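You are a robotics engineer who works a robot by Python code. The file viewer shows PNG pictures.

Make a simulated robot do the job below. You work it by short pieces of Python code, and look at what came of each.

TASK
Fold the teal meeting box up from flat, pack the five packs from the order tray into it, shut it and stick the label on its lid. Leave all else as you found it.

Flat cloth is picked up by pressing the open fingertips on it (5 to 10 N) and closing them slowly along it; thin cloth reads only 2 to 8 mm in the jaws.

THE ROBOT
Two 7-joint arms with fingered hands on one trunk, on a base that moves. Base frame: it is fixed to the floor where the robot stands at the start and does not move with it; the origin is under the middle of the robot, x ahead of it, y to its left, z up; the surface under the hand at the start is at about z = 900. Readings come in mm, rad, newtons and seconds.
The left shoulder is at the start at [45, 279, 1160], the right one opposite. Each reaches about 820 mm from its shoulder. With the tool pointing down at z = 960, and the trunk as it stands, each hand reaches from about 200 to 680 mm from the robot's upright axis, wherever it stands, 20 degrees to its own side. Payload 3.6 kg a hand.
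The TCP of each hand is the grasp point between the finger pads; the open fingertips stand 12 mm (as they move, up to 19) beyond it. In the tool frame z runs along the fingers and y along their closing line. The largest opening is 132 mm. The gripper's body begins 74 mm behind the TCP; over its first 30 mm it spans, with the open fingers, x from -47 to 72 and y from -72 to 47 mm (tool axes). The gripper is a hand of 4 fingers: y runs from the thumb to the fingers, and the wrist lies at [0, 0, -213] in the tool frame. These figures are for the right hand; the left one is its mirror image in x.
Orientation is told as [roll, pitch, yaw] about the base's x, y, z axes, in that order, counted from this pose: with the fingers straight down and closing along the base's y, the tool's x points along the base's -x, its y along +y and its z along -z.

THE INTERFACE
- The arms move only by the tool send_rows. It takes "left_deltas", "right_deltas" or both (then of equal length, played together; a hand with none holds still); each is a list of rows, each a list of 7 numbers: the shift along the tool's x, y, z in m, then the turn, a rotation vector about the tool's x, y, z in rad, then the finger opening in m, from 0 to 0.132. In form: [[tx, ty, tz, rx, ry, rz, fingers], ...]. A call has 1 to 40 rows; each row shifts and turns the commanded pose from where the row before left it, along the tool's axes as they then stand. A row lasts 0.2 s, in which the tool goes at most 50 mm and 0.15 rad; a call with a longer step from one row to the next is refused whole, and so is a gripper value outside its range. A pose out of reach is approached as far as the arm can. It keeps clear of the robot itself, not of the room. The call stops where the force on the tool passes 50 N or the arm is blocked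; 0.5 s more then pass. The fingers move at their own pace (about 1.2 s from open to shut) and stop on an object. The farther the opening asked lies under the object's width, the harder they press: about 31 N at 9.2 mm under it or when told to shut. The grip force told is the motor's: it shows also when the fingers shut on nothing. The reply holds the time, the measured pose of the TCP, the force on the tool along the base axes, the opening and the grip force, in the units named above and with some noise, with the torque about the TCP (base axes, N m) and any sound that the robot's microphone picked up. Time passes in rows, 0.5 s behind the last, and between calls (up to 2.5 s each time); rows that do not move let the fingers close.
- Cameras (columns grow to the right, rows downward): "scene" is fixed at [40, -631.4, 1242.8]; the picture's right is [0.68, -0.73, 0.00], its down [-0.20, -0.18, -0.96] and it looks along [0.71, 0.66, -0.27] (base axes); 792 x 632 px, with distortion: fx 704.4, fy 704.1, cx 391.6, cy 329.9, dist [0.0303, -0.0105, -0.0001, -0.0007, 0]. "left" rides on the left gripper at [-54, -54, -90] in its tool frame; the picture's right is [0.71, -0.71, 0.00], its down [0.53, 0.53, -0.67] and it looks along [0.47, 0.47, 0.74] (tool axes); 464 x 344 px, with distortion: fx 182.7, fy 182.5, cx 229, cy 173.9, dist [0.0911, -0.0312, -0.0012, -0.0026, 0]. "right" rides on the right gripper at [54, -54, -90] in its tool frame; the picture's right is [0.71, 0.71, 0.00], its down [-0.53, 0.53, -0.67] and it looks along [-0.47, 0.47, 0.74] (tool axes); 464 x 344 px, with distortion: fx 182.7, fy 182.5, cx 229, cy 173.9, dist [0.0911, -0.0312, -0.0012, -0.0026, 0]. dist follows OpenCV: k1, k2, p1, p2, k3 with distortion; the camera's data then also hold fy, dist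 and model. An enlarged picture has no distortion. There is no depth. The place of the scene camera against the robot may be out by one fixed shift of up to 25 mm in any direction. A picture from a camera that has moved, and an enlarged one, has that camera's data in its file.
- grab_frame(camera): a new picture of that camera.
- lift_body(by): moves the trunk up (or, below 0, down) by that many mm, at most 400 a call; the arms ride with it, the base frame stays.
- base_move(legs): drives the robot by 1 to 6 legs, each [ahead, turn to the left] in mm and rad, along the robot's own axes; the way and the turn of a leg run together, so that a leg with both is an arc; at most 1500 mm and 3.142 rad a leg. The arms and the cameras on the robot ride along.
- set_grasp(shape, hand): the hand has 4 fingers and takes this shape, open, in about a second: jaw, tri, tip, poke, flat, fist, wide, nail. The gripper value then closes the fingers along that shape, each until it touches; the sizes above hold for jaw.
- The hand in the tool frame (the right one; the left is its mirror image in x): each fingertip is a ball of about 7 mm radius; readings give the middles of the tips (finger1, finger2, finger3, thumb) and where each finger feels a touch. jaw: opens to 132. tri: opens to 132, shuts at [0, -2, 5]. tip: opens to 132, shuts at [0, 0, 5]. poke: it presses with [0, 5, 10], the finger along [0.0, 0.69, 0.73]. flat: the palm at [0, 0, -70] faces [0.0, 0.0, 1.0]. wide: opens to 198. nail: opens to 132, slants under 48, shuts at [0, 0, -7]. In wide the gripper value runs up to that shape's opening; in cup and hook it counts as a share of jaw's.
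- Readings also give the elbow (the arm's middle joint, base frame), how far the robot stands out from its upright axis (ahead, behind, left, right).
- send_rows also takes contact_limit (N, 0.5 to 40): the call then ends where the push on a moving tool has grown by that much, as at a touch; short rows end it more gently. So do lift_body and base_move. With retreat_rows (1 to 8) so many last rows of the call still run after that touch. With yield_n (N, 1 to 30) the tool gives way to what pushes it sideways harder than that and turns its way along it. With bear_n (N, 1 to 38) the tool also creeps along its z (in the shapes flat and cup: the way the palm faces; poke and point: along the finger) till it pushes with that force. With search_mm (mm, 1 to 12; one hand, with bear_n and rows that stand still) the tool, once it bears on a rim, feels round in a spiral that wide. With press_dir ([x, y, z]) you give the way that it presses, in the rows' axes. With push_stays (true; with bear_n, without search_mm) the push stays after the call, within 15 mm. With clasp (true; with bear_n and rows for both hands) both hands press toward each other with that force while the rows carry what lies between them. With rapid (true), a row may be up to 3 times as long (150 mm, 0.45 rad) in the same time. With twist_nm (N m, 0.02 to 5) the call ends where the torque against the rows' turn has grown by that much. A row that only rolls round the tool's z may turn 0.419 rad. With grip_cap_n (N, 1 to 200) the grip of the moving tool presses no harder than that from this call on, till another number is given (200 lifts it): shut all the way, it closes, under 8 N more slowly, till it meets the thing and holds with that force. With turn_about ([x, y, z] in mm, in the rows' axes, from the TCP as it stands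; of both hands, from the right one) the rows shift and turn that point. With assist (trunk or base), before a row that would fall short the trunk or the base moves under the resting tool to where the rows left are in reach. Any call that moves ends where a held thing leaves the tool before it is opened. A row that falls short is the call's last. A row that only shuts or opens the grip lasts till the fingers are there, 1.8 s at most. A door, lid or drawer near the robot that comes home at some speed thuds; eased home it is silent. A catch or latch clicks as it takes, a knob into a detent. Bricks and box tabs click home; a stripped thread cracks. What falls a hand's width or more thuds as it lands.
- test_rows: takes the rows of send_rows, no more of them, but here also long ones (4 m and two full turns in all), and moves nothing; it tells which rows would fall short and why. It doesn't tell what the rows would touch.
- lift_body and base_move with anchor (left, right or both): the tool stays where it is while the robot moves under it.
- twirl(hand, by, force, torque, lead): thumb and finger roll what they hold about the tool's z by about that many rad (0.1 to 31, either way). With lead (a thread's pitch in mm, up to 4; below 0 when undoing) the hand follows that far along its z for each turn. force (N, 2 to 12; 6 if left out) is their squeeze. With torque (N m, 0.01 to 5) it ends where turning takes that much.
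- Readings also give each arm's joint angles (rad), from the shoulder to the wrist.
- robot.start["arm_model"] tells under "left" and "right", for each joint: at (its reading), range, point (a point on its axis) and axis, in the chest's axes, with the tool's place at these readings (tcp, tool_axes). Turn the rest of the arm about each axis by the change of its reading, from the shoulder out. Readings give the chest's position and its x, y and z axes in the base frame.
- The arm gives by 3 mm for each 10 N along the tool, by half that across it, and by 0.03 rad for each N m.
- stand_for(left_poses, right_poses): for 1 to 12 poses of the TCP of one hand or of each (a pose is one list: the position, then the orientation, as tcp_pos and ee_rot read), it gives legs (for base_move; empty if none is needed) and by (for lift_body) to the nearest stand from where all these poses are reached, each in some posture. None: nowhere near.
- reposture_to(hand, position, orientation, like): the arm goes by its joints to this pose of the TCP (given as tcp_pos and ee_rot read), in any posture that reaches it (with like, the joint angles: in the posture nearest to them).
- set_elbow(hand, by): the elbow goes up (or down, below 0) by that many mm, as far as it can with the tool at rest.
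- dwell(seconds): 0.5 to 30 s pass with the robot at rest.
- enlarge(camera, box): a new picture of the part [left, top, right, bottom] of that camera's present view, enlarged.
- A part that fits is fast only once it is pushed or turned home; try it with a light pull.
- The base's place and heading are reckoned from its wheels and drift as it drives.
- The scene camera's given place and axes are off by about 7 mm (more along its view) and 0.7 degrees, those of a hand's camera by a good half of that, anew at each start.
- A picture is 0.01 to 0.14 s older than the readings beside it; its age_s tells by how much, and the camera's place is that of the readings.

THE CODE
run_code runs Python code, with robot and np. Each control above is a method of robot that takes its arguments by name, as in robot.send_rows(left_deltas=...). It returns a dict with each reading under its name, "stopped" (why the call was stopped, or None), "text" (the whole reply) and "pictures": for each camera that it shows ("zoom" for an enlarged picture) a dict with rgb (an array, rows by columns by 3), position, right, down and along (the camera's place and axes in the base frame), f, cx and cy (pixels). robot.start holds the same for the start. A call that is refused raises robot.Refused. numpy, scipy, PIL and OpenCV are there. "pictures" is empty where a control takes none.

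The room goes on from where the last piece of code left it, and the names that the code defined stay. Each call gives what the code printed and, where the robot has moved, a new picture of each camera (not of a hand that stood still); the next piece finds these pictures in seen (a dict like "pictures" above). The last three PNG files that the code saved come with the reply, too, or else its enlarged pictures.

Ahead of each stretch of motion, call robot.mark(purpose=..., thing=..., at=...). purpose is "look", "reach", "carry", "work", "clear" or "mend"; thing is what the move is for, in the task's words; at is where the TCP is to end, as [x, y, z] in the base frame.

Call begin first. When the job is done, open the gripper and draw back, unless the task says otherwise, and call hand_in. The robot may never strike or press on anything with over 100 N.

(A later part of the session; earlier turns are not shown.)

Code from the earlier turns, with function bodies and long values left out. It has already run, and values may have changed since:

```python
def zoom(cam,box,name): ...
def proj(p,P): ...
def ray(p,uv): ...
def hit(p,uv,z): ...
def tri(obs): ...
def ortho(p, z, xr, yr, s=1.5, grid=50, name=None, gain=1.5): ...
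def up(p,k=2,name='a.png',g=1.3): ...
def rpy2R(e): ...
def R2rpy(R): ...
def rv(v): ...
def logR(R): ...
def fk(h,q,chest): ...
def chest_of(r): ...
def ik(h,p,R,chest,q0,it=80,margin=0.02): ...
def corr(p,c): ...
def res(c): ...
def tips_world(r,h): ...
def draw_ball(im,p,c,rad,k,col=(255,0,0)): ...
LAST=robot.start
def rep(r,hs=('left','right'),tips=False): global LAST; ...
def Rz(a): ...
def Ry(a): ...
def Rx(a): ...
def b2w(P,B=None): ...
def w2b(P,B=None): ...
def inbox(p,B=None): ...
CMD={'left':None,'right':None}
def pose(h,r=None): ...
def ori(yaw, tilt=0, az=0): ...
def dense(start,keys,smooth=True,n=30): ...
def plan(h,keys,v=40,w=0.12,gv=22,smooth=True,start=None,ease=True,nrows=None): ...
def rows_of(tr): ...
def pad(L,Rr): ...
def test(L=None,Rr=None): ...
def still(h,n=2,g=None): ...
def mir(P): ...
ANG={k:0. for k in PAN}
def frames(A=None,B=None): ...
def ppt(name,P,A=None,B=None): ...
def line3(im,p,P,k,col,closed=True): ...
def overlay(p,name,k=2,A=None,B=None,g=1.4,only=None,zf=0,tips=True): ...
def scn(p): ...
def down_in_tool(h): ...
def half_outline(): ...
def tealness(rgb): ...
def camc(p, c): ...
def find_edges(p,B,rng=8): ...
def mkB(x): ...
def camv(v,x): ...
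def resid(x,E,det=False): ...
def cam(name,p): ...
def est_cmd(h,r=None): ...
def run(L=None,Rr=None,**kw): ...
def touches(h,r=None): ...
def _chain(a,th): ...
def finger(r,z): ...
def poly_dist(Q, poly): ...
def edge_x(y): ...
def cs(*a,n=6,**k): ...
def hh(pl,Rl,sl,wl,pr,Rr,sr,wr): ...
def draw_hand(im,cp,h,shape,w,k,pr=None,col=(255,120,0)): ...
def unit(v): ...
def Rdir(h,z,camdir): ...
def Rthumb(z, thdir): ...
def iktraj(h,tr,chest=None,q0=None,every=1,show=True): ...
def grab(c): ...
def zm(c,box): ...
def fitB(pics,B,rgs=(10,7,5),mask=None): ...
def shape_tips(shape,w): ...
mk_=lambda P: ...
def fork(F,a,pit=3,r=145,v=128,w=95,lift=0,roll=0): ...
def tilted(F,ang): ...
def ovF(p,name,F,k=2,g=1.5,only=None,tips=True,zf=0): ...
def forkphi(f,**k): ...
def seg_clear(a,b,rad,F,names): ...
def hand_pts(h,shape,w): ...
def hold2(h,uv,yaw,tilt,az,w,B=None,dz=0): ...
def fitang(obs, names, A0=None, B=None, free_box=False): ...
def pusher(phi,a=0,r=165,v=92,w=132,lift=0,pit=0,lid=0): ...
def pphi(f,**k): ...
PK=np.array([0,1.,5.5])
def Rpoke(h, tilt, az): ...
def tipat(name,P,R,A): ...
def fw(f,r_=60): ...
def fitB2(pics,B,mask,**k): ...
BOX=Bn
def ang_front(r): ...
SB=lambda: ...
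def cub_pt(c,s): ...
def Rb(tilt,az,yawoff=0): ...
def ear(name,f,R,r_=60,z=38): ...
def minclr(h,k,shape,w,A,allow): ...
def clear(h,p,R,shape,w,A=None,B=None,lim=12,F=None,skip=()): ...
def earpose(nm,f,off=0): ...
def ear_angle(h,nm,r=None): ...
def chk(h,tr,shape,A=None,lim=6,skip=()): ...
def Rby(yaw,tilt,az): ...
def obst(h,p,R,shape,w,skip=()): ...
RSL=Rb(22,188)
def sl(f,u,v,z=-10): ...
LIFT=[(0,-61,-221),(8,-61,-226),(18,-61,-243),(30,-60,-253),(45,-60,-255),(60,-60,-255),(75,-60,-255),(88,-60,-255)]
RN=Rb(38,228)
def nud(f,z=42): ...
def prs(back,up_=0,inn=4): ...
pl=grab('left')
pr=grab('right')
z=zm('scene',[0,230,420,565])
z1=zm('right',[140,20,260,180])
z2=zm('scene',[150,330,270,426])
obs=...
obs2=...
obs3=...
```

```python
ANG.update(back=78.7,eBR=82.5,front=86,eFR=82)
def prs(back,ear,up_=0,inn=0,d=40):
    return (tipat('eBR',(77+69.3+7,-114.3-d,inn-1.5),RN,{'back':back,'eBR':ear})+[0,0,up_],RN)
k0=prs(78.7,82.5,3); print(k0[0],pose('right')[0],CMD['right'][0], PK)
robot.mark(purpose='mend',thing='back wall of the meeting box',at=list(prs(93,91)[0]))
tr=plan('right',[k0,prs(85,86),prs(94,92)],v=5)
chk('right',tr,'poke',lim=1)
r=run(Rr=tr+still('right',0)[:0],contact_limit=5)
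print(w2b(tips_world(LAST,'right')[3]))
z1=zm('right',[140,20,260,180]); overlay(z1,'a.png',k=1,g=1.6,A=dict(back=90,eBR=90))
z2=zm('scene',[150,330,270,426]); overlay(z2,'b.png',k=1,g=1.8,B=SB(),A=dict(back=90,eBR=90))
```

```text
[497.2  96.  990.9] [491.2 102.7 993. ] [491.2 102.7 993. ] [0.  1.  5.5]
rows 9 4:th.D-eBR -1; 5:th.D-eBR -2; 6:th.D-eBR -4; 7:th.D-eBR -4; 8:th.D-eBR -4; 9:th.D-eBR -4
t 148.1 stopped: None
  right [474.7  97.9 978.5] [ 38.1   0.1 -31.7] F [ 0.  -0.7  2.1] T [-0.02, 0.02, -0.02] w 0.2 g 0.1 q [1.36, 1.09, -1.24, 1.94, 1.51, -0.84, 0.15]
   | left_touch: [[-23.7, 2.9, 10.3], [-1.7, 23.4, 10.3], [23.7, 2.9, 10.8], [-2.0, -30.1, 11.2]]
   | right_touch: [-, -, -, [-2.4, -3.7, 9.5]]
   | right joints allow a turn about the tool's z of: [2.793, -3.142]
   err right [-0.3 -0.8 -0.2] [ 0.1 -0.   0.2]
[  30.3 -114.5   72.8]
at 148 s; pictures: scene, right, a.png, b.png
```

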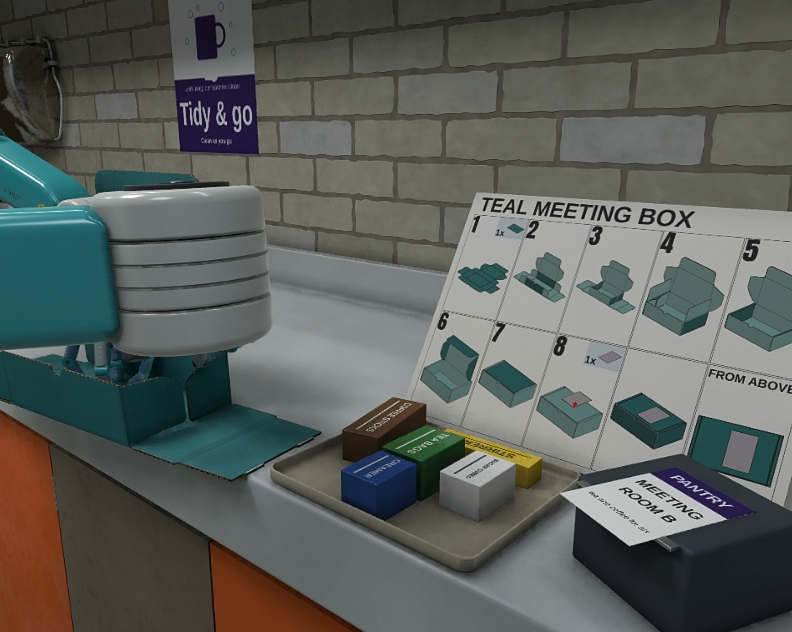

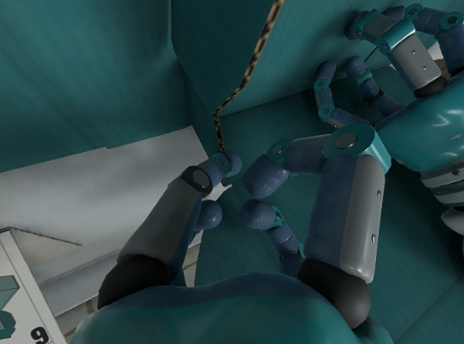

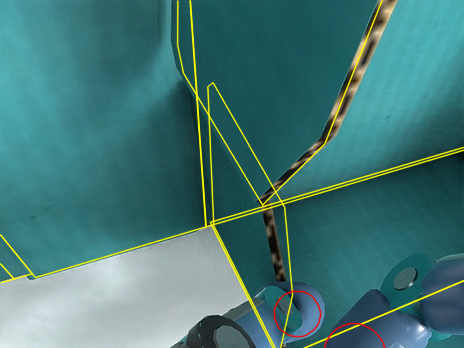

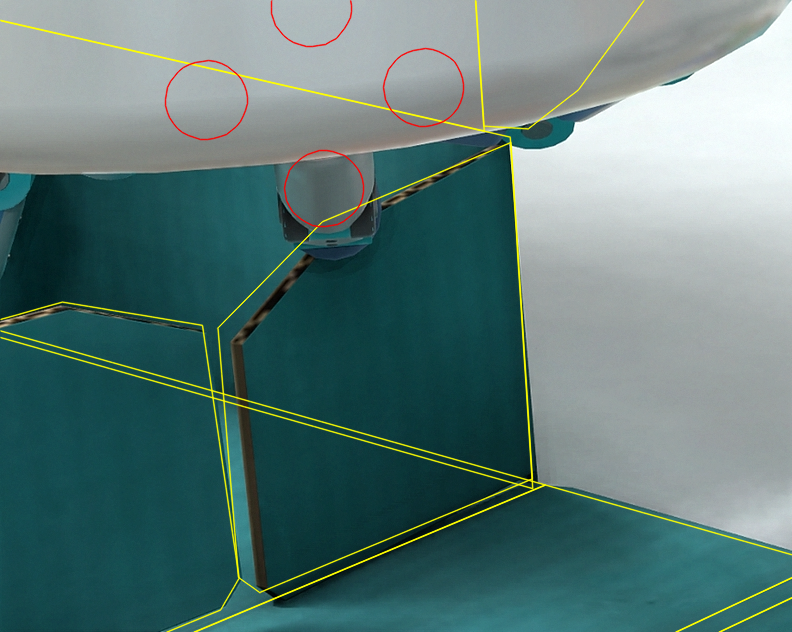

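```python
p0=CMD['right'][0]; Vb=Rz(BOX['yaw'])[:,1]; Ub=Rz(BOX['yaw'])[:,0]; Z=np.array([0,0,1.])
tr=plan('right',[(p0+5*Vb+1*Z,RN),(p0+6*Vb+5*Z+2*Ub,RN),(p0+5*Vb+14*Z+4*Ub,RN)],v=3.5)
r=run(Rr=tr)
z1=zm('right',[140,20,260,180]); overlay(z1,'a.png',k=1,g=1.6,A=dict(back=90,eBR=90))
z2=zm('scene',[150,330,270,426]); overlay(z2,'b.png',k=1,g=1.8,B=SB(),A=dict(back=90,eBR=90))
print(RSL, Rz(BOX['yaw']).T@RSL@np.array([0,.69,.73]), Rz(BOX['yaw']).T@RSL[:,2])
```

```text
t 149.6 stopped: None
  right [478.8 103.6 992.9] [ 38.2   0.1 -32.3] F [0.7 0.5 0.4] T [0.02, -0.01, 0.0] w 0.2 g 0.0 q [1.39, 1.08, -1.23, 1.93, 1.52, -0.87, 0.17]
   | left_touch: [[-22.7, 2.9, 10.4], [-1.5, 22.6, 9.9], [24.2, 3.5, 11.8], [-2.3, -30.9, 11.0]]
   | right joints allow a turn about the tool's z of: [2.793, -3.142]
   err right [ 0.9 -0.2  1. ] [ 0.2  0.  -0.4]
[[-0.3  0.9  0.4]
 [ 1.   0.3  0.1]
 [ 0.   0.4 -0.9]] [ 0.9  0.1 -0.4] [ 0.4  0.1 -0.9]
at 150 s; pictures: scene, right, a.png, b.png
```

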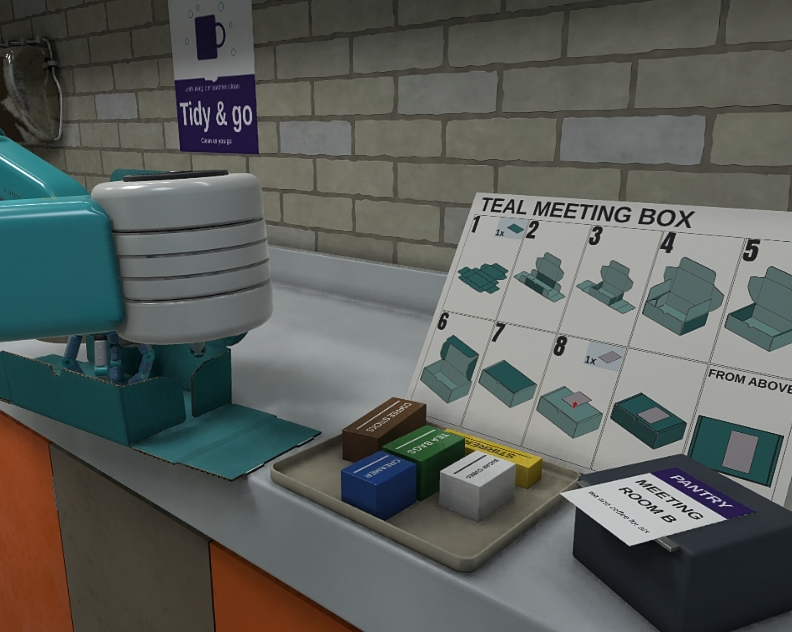

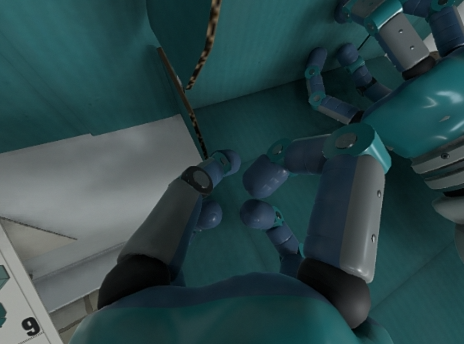

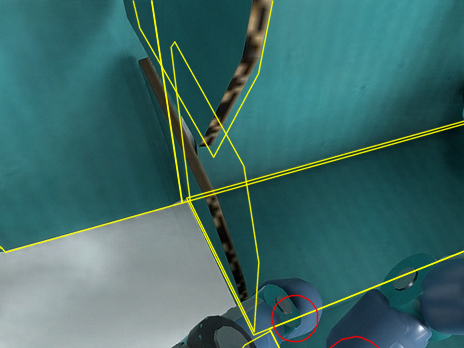

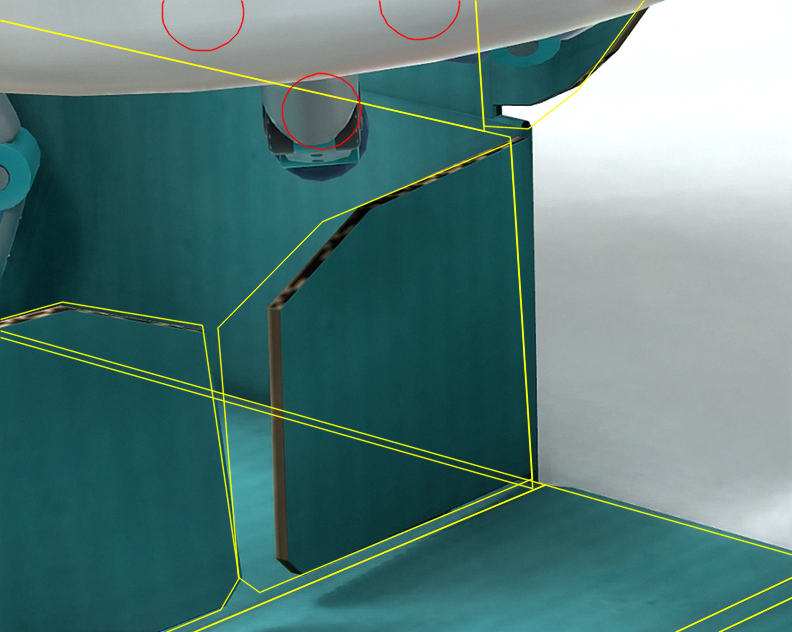

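```python
ANG.update(back=85,eBR=83.5)
p0=CMD['right'][0]
k1=sl(0,-92,-222,45); k2=sl(0,-90,-220,8); k3=sl(0,-88,-220,-13); k4=sl(0,-62,-220,-13)
print([w2b(k[0]) for k in (k1,k2,k3,k4)], w2b(p0))
mid=(b2w([-10,-185,95]),RSL)
tr=plan('right',[mid,k1,k2,k3],v=30)
chk('right',tr,'poke',lim=8)
t=test(Rr=tr)
for k in (k3,k4): 
    tip=k[0]+k[1]@PK; print(tip, edge_x(tip[1])-tip[0])
```

```text
[array([ -95. , -222.4,   49.7]), array([ -93. , -220.4,   12.7]), array([ -91. , -220.4,   -8.3]), array([ -65. , -220.4,   -8.3])] [  33.4 -112.4   90.4]
rows 13 
every row is in reach
right fingertips at the last pose, as now bent (base frame): [[360.0, -9.0, 919.0], [382.0, -22.0, 926.0], [372.0, -45.0, 919.0], [377.0, -23.0, 888.0]]
[378.3 -23.7 889.5] 44.41594649662056
[403.8 -19.2 889.5] 18.63902104272063
at 150 s; pictures: scene
```

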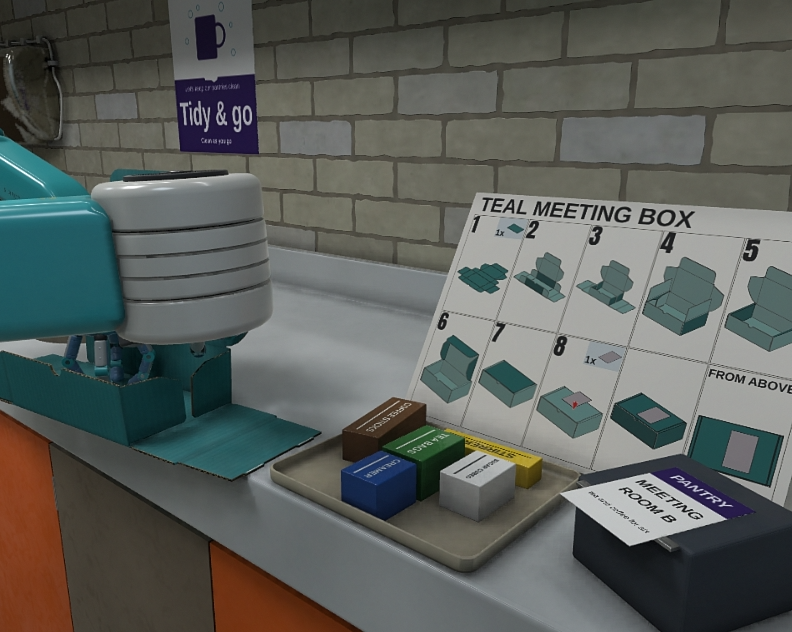

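```python
robot.mark(purpose='reach',thing='right side wall of the meeting box',at=list(k4[0]))
r=run(Rr=tr)
pr=grab('right'); overlay(pr,'a.png',k=2)
z2=zm('scene',[100,380,340,570]); overlay(z2,'b.png',k=1,g=1.5,B=SB())
print(w2b(tips_world(LAST,'right')[3]))
```

```text
t 152.7 stopped: None
  right [374.8 -25.3 895.6] [ 22.1  -0.2 -71.7] F [0.1 0.1 0.7] T [-0.02, -0.02, -0.02] w 0.2 g 0.1 q [1.26, 1.32, -1.41, 2.36, 1.08, -1.12, 1.12]
   | left_touch: [[-23.6, 2.5, 9.3], [-2.3, 22.8, 10.5], [24.6, 3.2, 11.2], [-1.8, -30.9, 12.1]]
   | right joints allow a turn about the tool's z of: [1.92, -4.712]
   err right [-0.6 -0.6  1.4] [-0.1 -0.2  0.2]
[ -89.7 -220.2  -12.5]
at 153 s; pictures: scene, right, a.png, b.png
```

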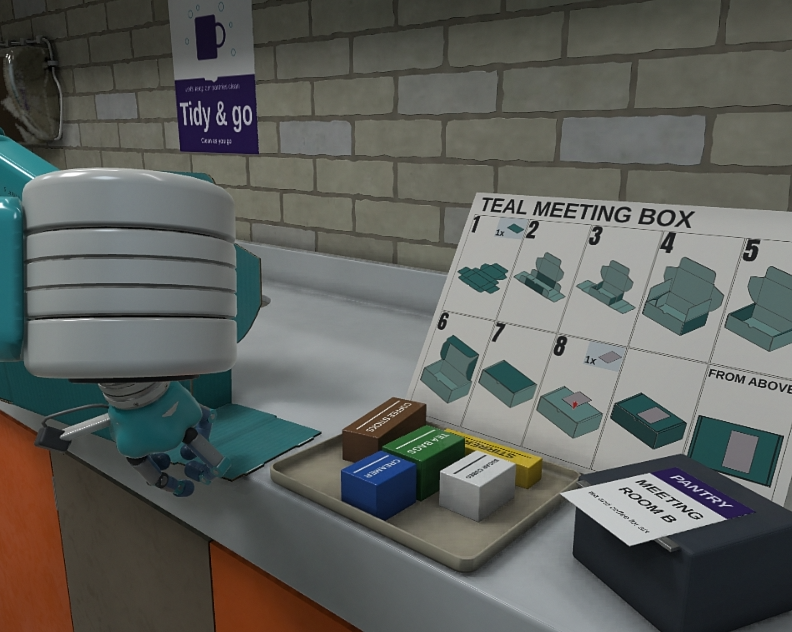

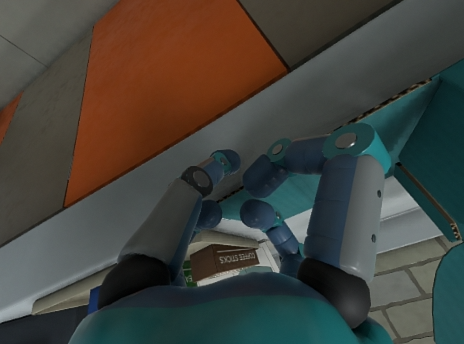

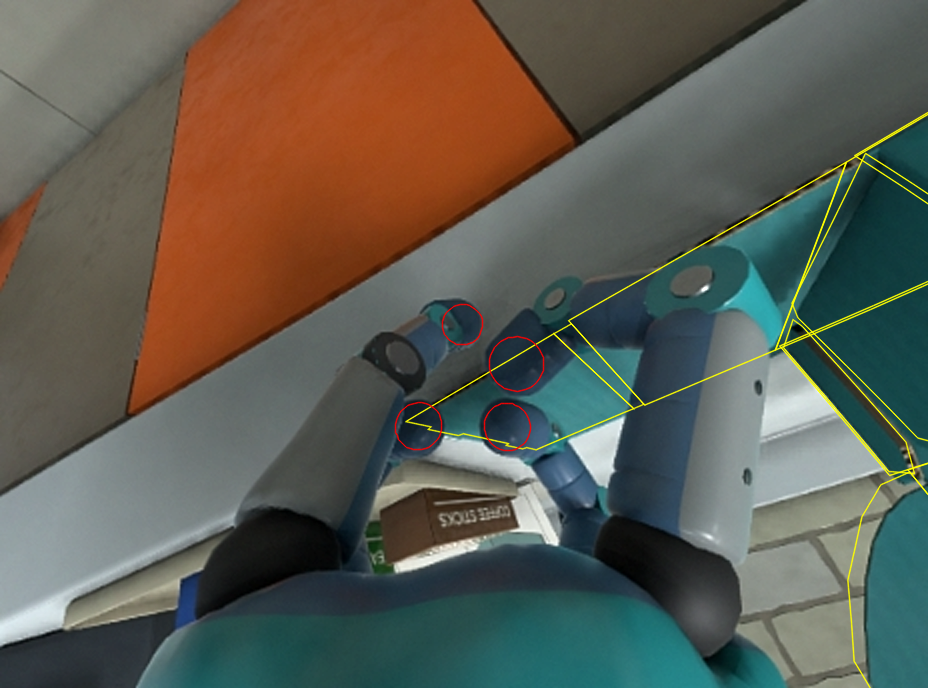

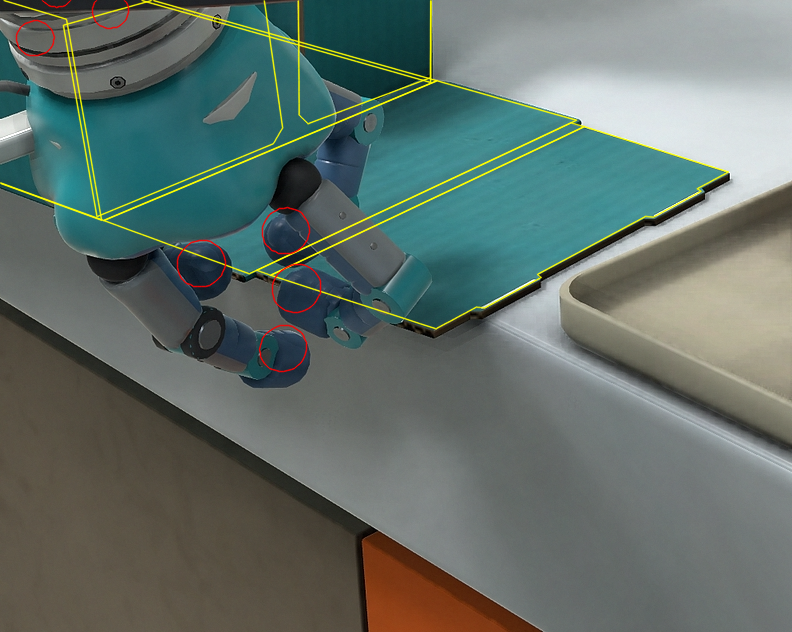

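```python
def sl2(f,s,u,v,R=None,z=-10):
    R=RSL if R is None else R
    return (tipat('iR',(u,v,z),R,{'oR':f,'sR':s}),R)
pl_,Rl_=pose('left')
seq=[(f,0,u,v) for f,u,v in LIFT]+[(91,15,-58,-253),(91,35,-56,-250),(91,55,-54,-248),(91,75,-52,-246),(91,95,-50,-246)]
for f,s,u,v in seq:
    k=sl2(f,s,u,v); A={'oR':f,'sR':s}
    if f>45: A.update(eFR=89,eBR=89)
    print(f,s,w2b(k[0]),minclr('right',k,'poke',0,A,('iR',)),hh(pl_,Rl_,'jaw',50,k[0],k[1],'poke',0),obst('right',k[0],k[1],'poke',0))
tr=plan('right',[k4]+[sl2(*s) for s in seq],v=16)
print(len(tr)); t=test(Rr=tr)
```

```text
0 0 [ -64.  -221.4   -5.3] (2.1, 'th.M', 'iR') (180, 'f2.M', 'f1.M') (10, 'f3.M', 'tray')
8 0 [ -64.  -226.6   10. ] (-1.4, 'f3.D', 'iR') (184, 'f2.M', 'f1.M') (18, 'f3.M', 'tray')
18 0 [ -64.  -240.    34.2] (3.1, 'th.M', 'iR') (198, 'f2.M', 'f1.M') (31, 'f3.D', 'tray')
30 0 [ -63.  -239.7   64. ] (2.6, 'th.M', 'iR') (202, 'f2.M', 'f1.M') (59, 'f3.D', 'tray')
45 0 [ -63.  -221.3   95.1] (3.1, 'th.M', 'iR') (190, 'palm', 'f1.M') (95, 'f3.D', 'tray')
60 0 [ -63.  -194.1  118.9] (3.9, 'th.M', 'iR') (170, 'palm', 'f1.M') (127, 'f3.D', 'tray')
75 0 [ -63.  -161.7  134.9] (5.2, 'th.M', 'iR') (141, 'wrist', 'f1.M') (157, 'f3.M', 'tray')
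88 0 [ -63.  -131.1  141.5] (6.4, 'th.M', 'iR') (115, 'wrist', 'f1.M') (180, 'f3.M', 'tray')
91 15 [ -61.  -107.2  139.9] (7.0, 'th.M', 'iR') (97, 'wrist', 'f1.M') (193, 'f3.M', 'tray')
91 35 [-59.  -87.8 130.7] (7.8, 'th.M', 'iR') (87, 'wrist', 'f1.M') (199, 'f3.M', 'tray')
91 55 [-57.  -72.6 116.6] (8.3, 'th.M', 'iR') (75, 'palm', 'f1.M') (200, 'f3.M', 'tray')
91 75 [-55.  -63.5  98.9] (8.1, 'th.M', 'iR') (64, 'palm', 'f1.M') (197, 'f3.M', 'tray')
91 95 [-53.  -59.   79.6] (5.7, 'th.M', 'front') (59, 'palm', 'f1.M') (190, 'f3.M', 'tray')
24
every row is in reach
right fingertips at the last pose, as now bent (base frame): [[370.0, 157.0, 1006.0], [393.0, 145.0, 1013.0], [382.0, 121.0, 1006.0], [387.0, 143.0, 975.0]]
at 153 s; pictures: scene
```

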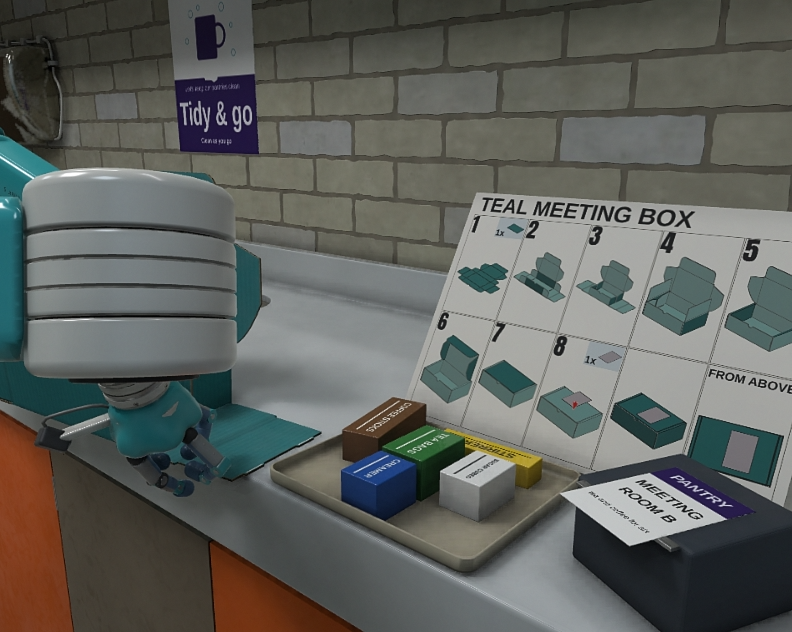

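```python
seq=[(0,0,-61,-221),(4,0,-61,-224),(9,0,-61,-234),(18,0,-61,-245),(30,0,-60,-253),(45,0,-60,-255),(60,0,-60,-255),(72,0,-60,-255)]
for f,s,u,v in seq[:4]:
    k=sl2(f,s,u,v); print(f,minclr('right',k,'poke',0,{'oR':f},('iR',)),obst('right',k[0],k[1],'poke',0))
tr=plan('right',[k4],v=13)
r=run(Rr=tr,quiet=True)
robot.mark(purpose='work',thing='right side wall of the meeting box',at=list(sl2(91,95,-50,-246)[0]))
tr=plan('right',[sl2(*s) for s in seq],v=13)
r=run(Rr=tr)
ANG['oR']=70
pr=grab('right'); overlay(pr,'a.png',k=2)
z2=zm('scene',[0,230,420,565]); overlay(z2,'b.png',k=1,g=1.5,B=SB())
pl=grab('left'); overlay(pl,'c.png',k=2)
```

```text
0 (2.1, 'th.M', 'iR') (10, 'f3.M', 'tray')
4 (1.2, 'f3.D', 'iR') (13, 'f3.M', 'tray')
9 (-0.7, 'f3.D', 'iR') (16, 'f3.M', 'tray')
18 (3.2, 'th.M', 'iR') (31, 'f3.D', 'tray')
t 157.2 stopped: None
  right [ 395.8   33.2 1033.9] [ 21.5  -0.1 -72. ] F [-1.1 -0.9 -1.2] T [0.01, -0.01, 0.02] w 0.2 g 0.0 q [1.63, 1.21, -1.25, 2.24, 1.52, -1.35, 1.1]
   | left_touch: [[-22.5, 1.7, 9.8], [-1.5, 23.7, 10.3], [23.4, 2.9, 11.2], [-1.9, -31.3, 10.5]]
   | right_touch: [-, -, -, [6.3, 1.6, 4.4]]
   | right joints allow a turn about the tool's z of: [1.92, -4.014]
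   err right [ 2.   1.8 -1. ] [-0.3  0.4 -0.1]
at 157 s; pictures: scene, right, a.png, b.png, c.png
```

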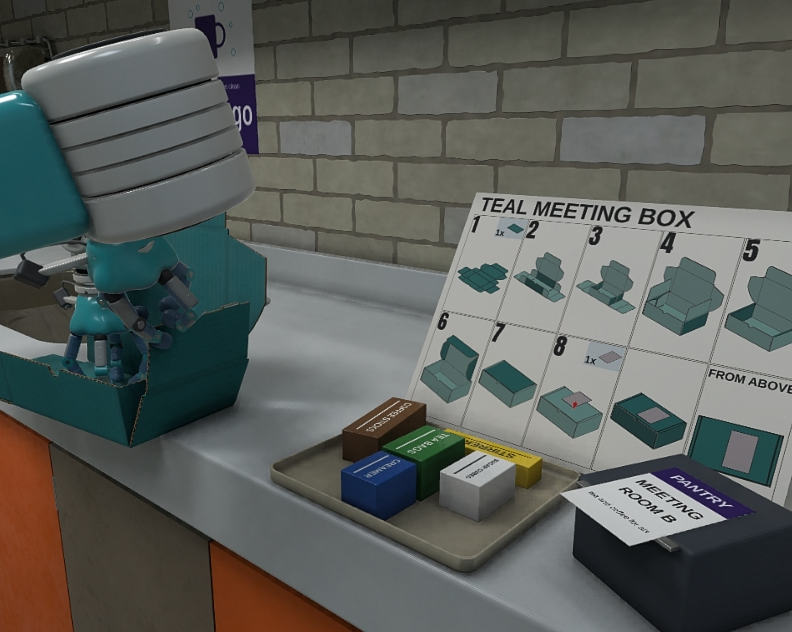

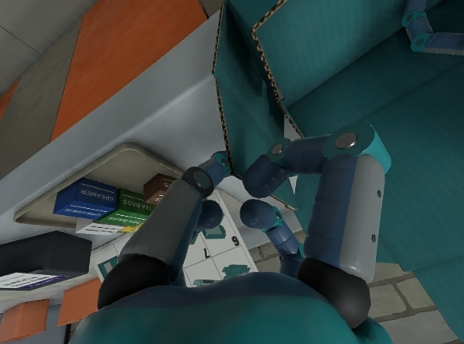

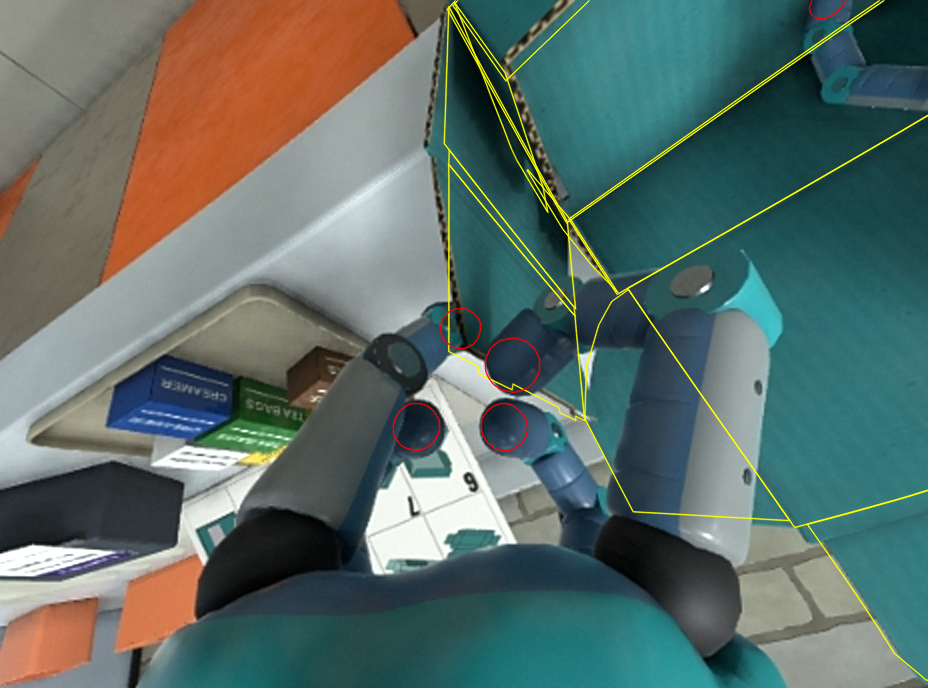

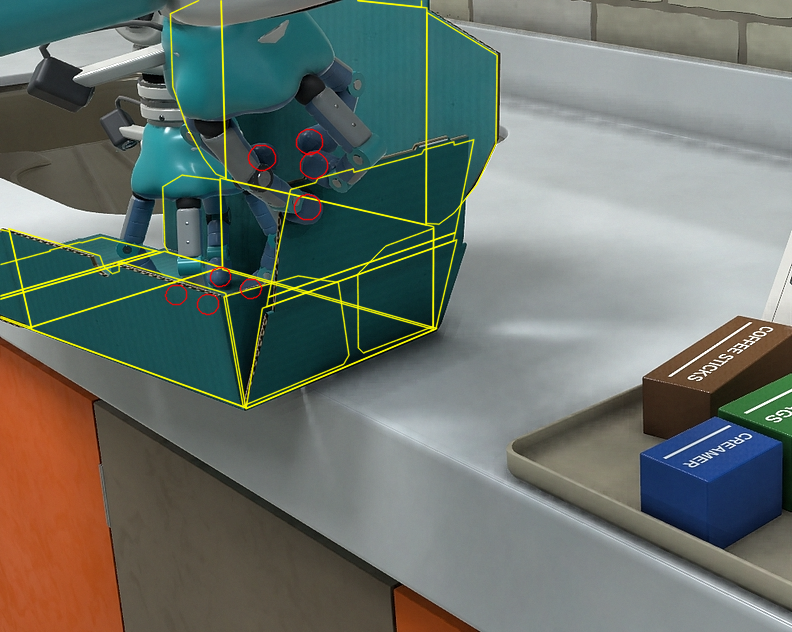

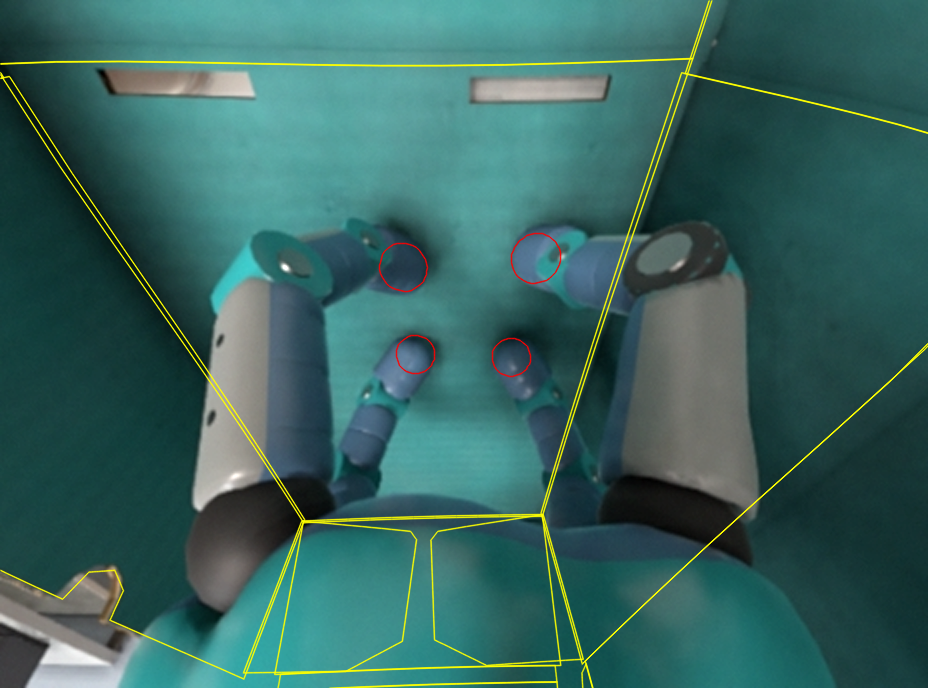

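```python
seq=[(85,0,-56,-252),(91,15,-52,-250),(91,35,-49,-248),(91,55,-46,-247),(91,75,-44,-246),(91,92,-44,-246)]
tr=plan('right',[sl2(*s) for s in seq],v=11)
r=run(Rr=tr)
ANG.update(oR=90,sR=45,iR=45,eFR=89,eBR=89)
pr=grab('right'); overlay(pr,'a.png',k=2)
z2=zm('scene',[0,230,420,565]); overlay(z2,'b.png',k=1,g=1.5,B=SB())
z3=zm('scene',[80,330,260,474]); up(z3,1,'c.png',1.8)
```

```text
t 160.5 stopped: None
  right [389.6 141.9 986.2] [ 22.3   0.2 -71.9] F [ 0.9 -0.6  3.5] T [-0.04, -0.04, 0.01] w 0.2 g 0.1 q [1.66, 0.83, -1.35, 2.15, 1.34, -1.36, 1.4]
   | left_touch: [[-22.8, 2.1, 9.9], [-2.2, 23.0, 9.7], [24.4, 2.8, 11.1], [-1.4, -30.3, 11.5]]
   | right_touch: [-, -, -, [-4.0, 3.5, 11.3]]
   | right joints allow a turn about the tool's z of: [1.745, -4.363]
   err right [-0.7  0.2  1.1] [ 0.3 -0.2 -0.1]
at 160 s; pictures: scene, right, a.png, b.png, c.png
```

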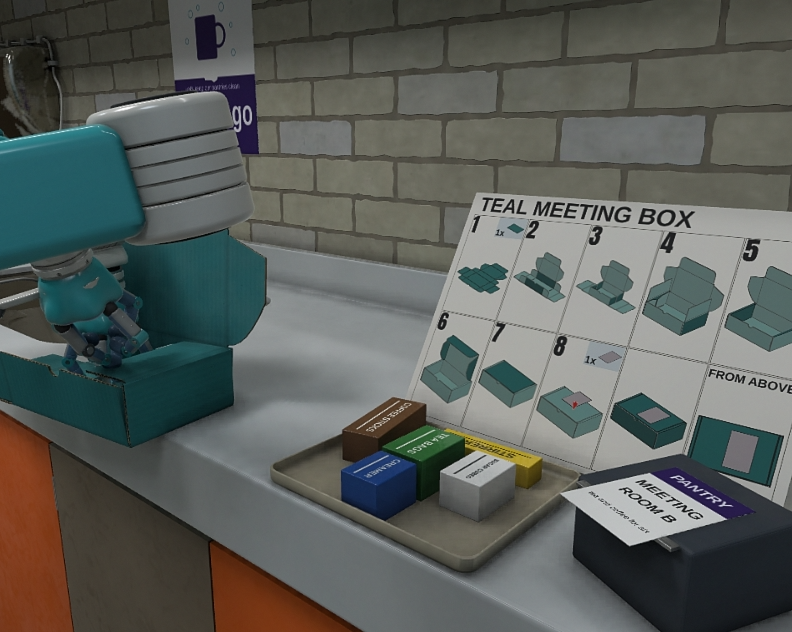

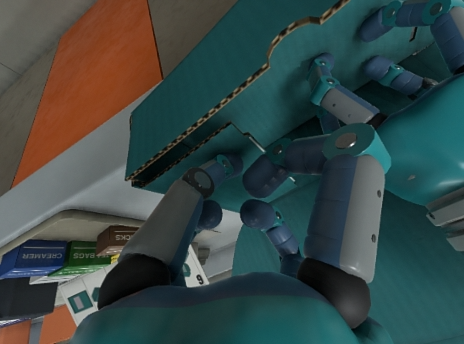

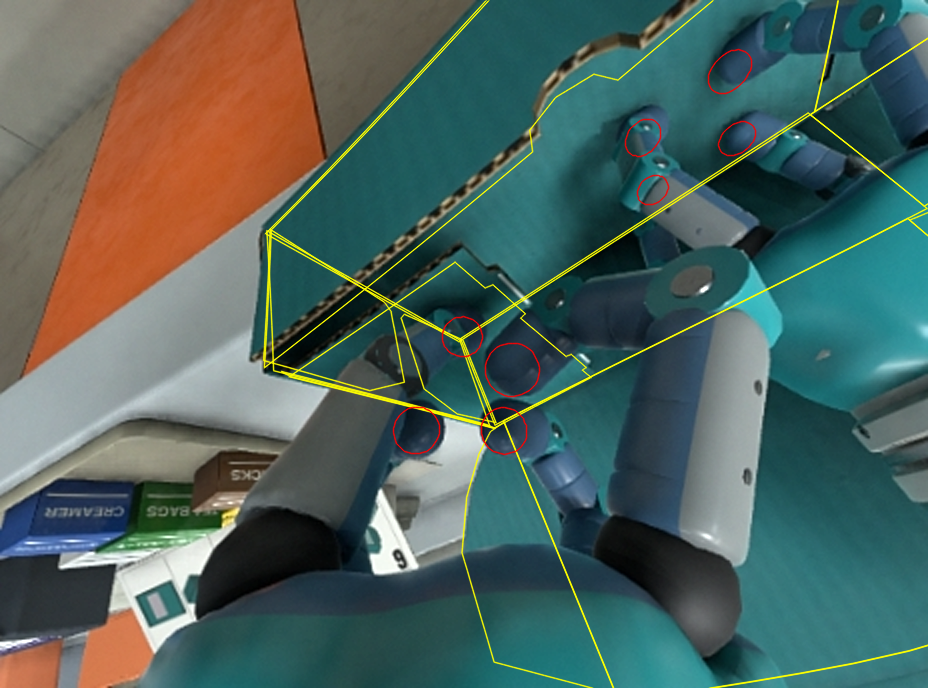

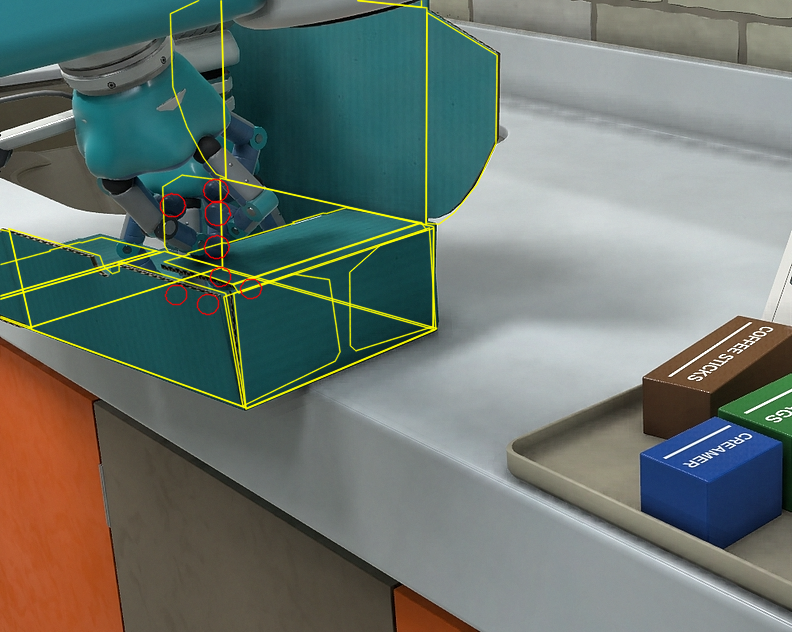

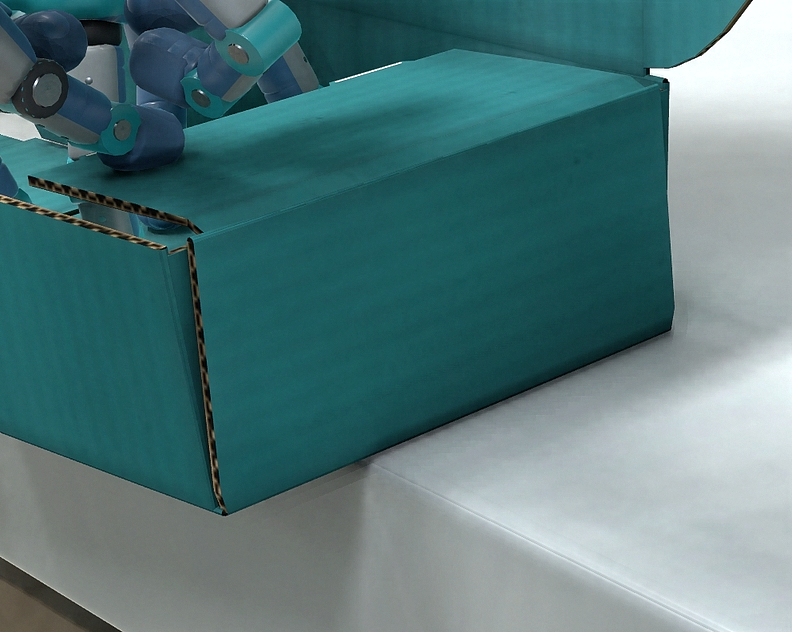

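```python
def sl3(f,psi,u,v,R=None,z=-10):
    R=RSL if R is None else R
    return (tipat('iR',(u,v,z),R,{'oR':f,'sR':psi/2,'iR':psi/2}),R)
seq=[(91,72,-45,-246),(88,55,-47,-247),(75,42,-49,-248),(60,32,-52,-249),(47,22,-55,-250),(40,10,-56,-252)]
for f,s,u,v in seq:
    k=sl3(f,s,u,v); A={'oR':f,'sR':s/2,'iR':s/2}
    print(f,s,w2b(k[0]),minclr('right',k,'poke',0,A,('iR',)),obst('right',k[0],k[1],'poke',0))
robot.mark(purpose='clear',thing='right side wall of the meeting box',at=list(sl3(*seq[-1])[0]))
tr=plan('right',[sl3(*s) for s in seq],v=16)
r=run(Rr=tr)
ANG.update(oR=47,sR=12,iR=12,eFR=83,eBR=83,front=83,back=82)
pr=grab('right'); overlay(pr,'a.png',k=2)
z2=zm('scene',[0,230,420,565]); overlay(z2,'b.png',k=1,g=1.5,B=SB())
```

```text
91 72 [-48.  -67.1 105. ] (8.0, 'th.M', 'iR') (198, 'f3.M', 'tray')
88 55 [-50.  -81.8 120.2] (7.5, 'th.M', 'iR') (196, 'f3.M', 'tray')
75 42 [ -52.  -119.9  130.8] (5.3, 'th.M', 'iR') (178, 'f3.M', 'tray')
60 32 [ -55.  -162.4  126.2] (2.4, 'th.M', 'iR') (150, 'f3.M', 'tray')
47 22 [ -58.  -198.1  109.5] (0.5, 'th.M', 'iR') (117, 'f3.D', 'tray')
40 10 [ -59.  -220.4   92.1] (-0.5, 'th.M', 'iR') (92, 'f3.D', 'tray')
t 163.8 stopped: None
  right [407.3 -19.  996.3] [ 21.8   0.  -71.7] F [ 1.  -0.3  0.4] T [-0.02, 0.0, 0.01] w 0.2 g 0.0 q [1.49, 1.35, -1.28, 2.25, 1.45, -1.24, 0.96]
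   | left_touch: [[-23.1, 1.9, 9.9], [-2.2, 22.8, 10.2], [24.5, 2.5, 11.0], [-2.3, -30.9, 11.3]]
   | right joints allow a turn about the tool's z of: [1.92, -3.84]
   err right [0.4 0.  1.7] [-0.1  0.2  0.1]
at 164 s; pictures: scene, right, a.png, b.png
```

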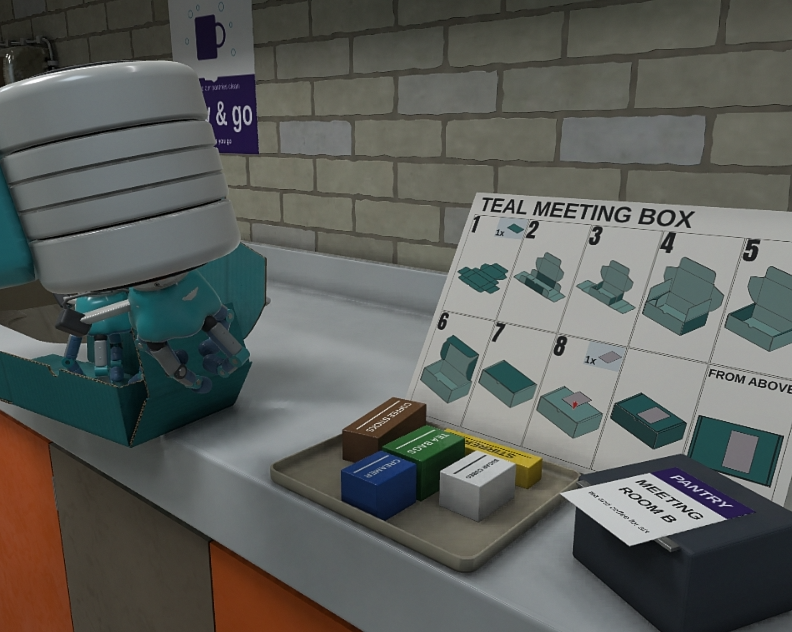

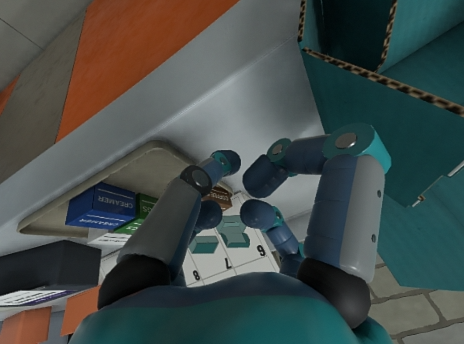

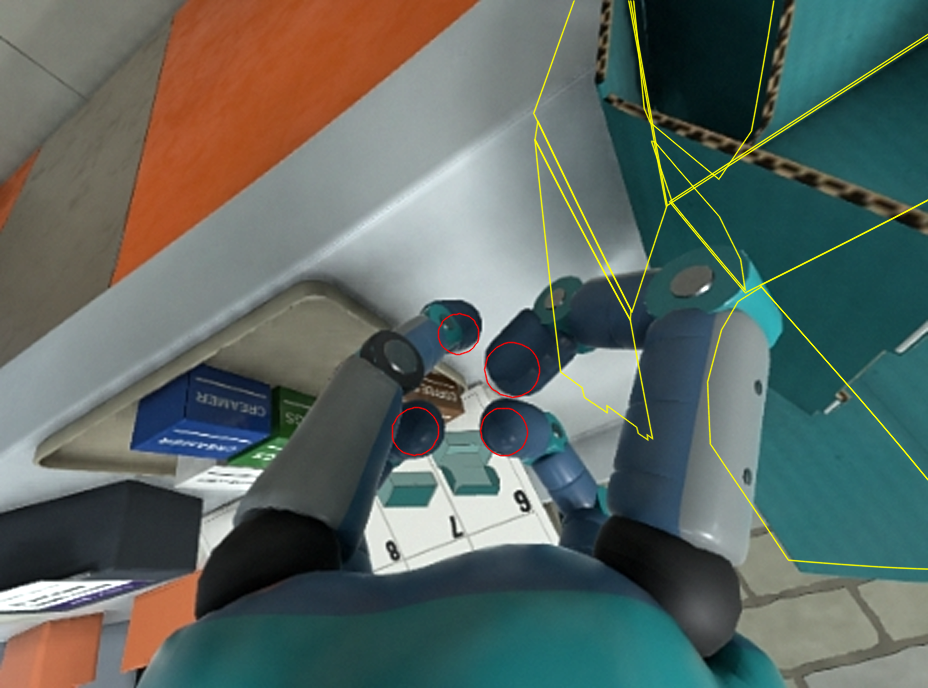

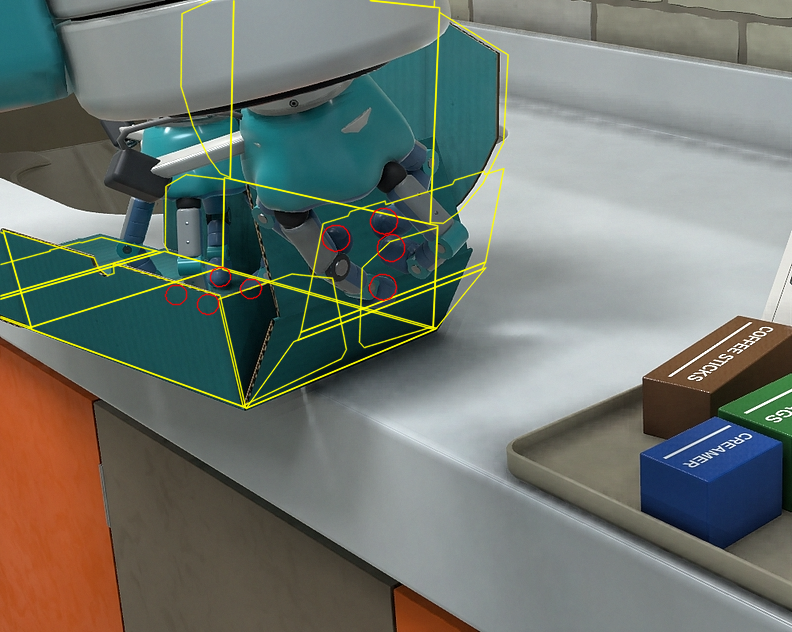

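```python
obs=[(z2,1,'oR',(-76.9,-189.6,-1.5),(274,318)),(z2,1,'iR',(-70.8,-267,-1.5),(247,189)),(z2,1,'oR',(76.9,-189.6,-1.5),(470,251)),
(pr,2,'oR',(-76.9,-189.6,-1.5),(601,84)),(pr,2,'iR',(-73.8,-196.2,-1.5),(610,97)),(pr,2,'iR',(70.8,-267,-3),(815,414))]
a,b=fitang(obs,['oR','sR','iR'],A0=dict(oR=63,sR=22,iR=22))
ANG.update(oR=a['oR'],sR=(a['sR']+a['iR'])/2,iR=(a['sR']+a['iR'])/2,back=85,front=84,eBR=85,eFR=84)
overlay(pr,'a.png',k=2); overlay(z2,'b.png',k=1,g=1.5,B=SB())
```

```text
{'oR': np.float64(62.1), 'sR': np.float64(51.0), 'iR': np.float64(-6.3)}  res [-1.  1. -3. -5. -3. -3. -5.  6. 10.  8. -4. -4.]
at 164 s; pictures: a.png, b.png
```

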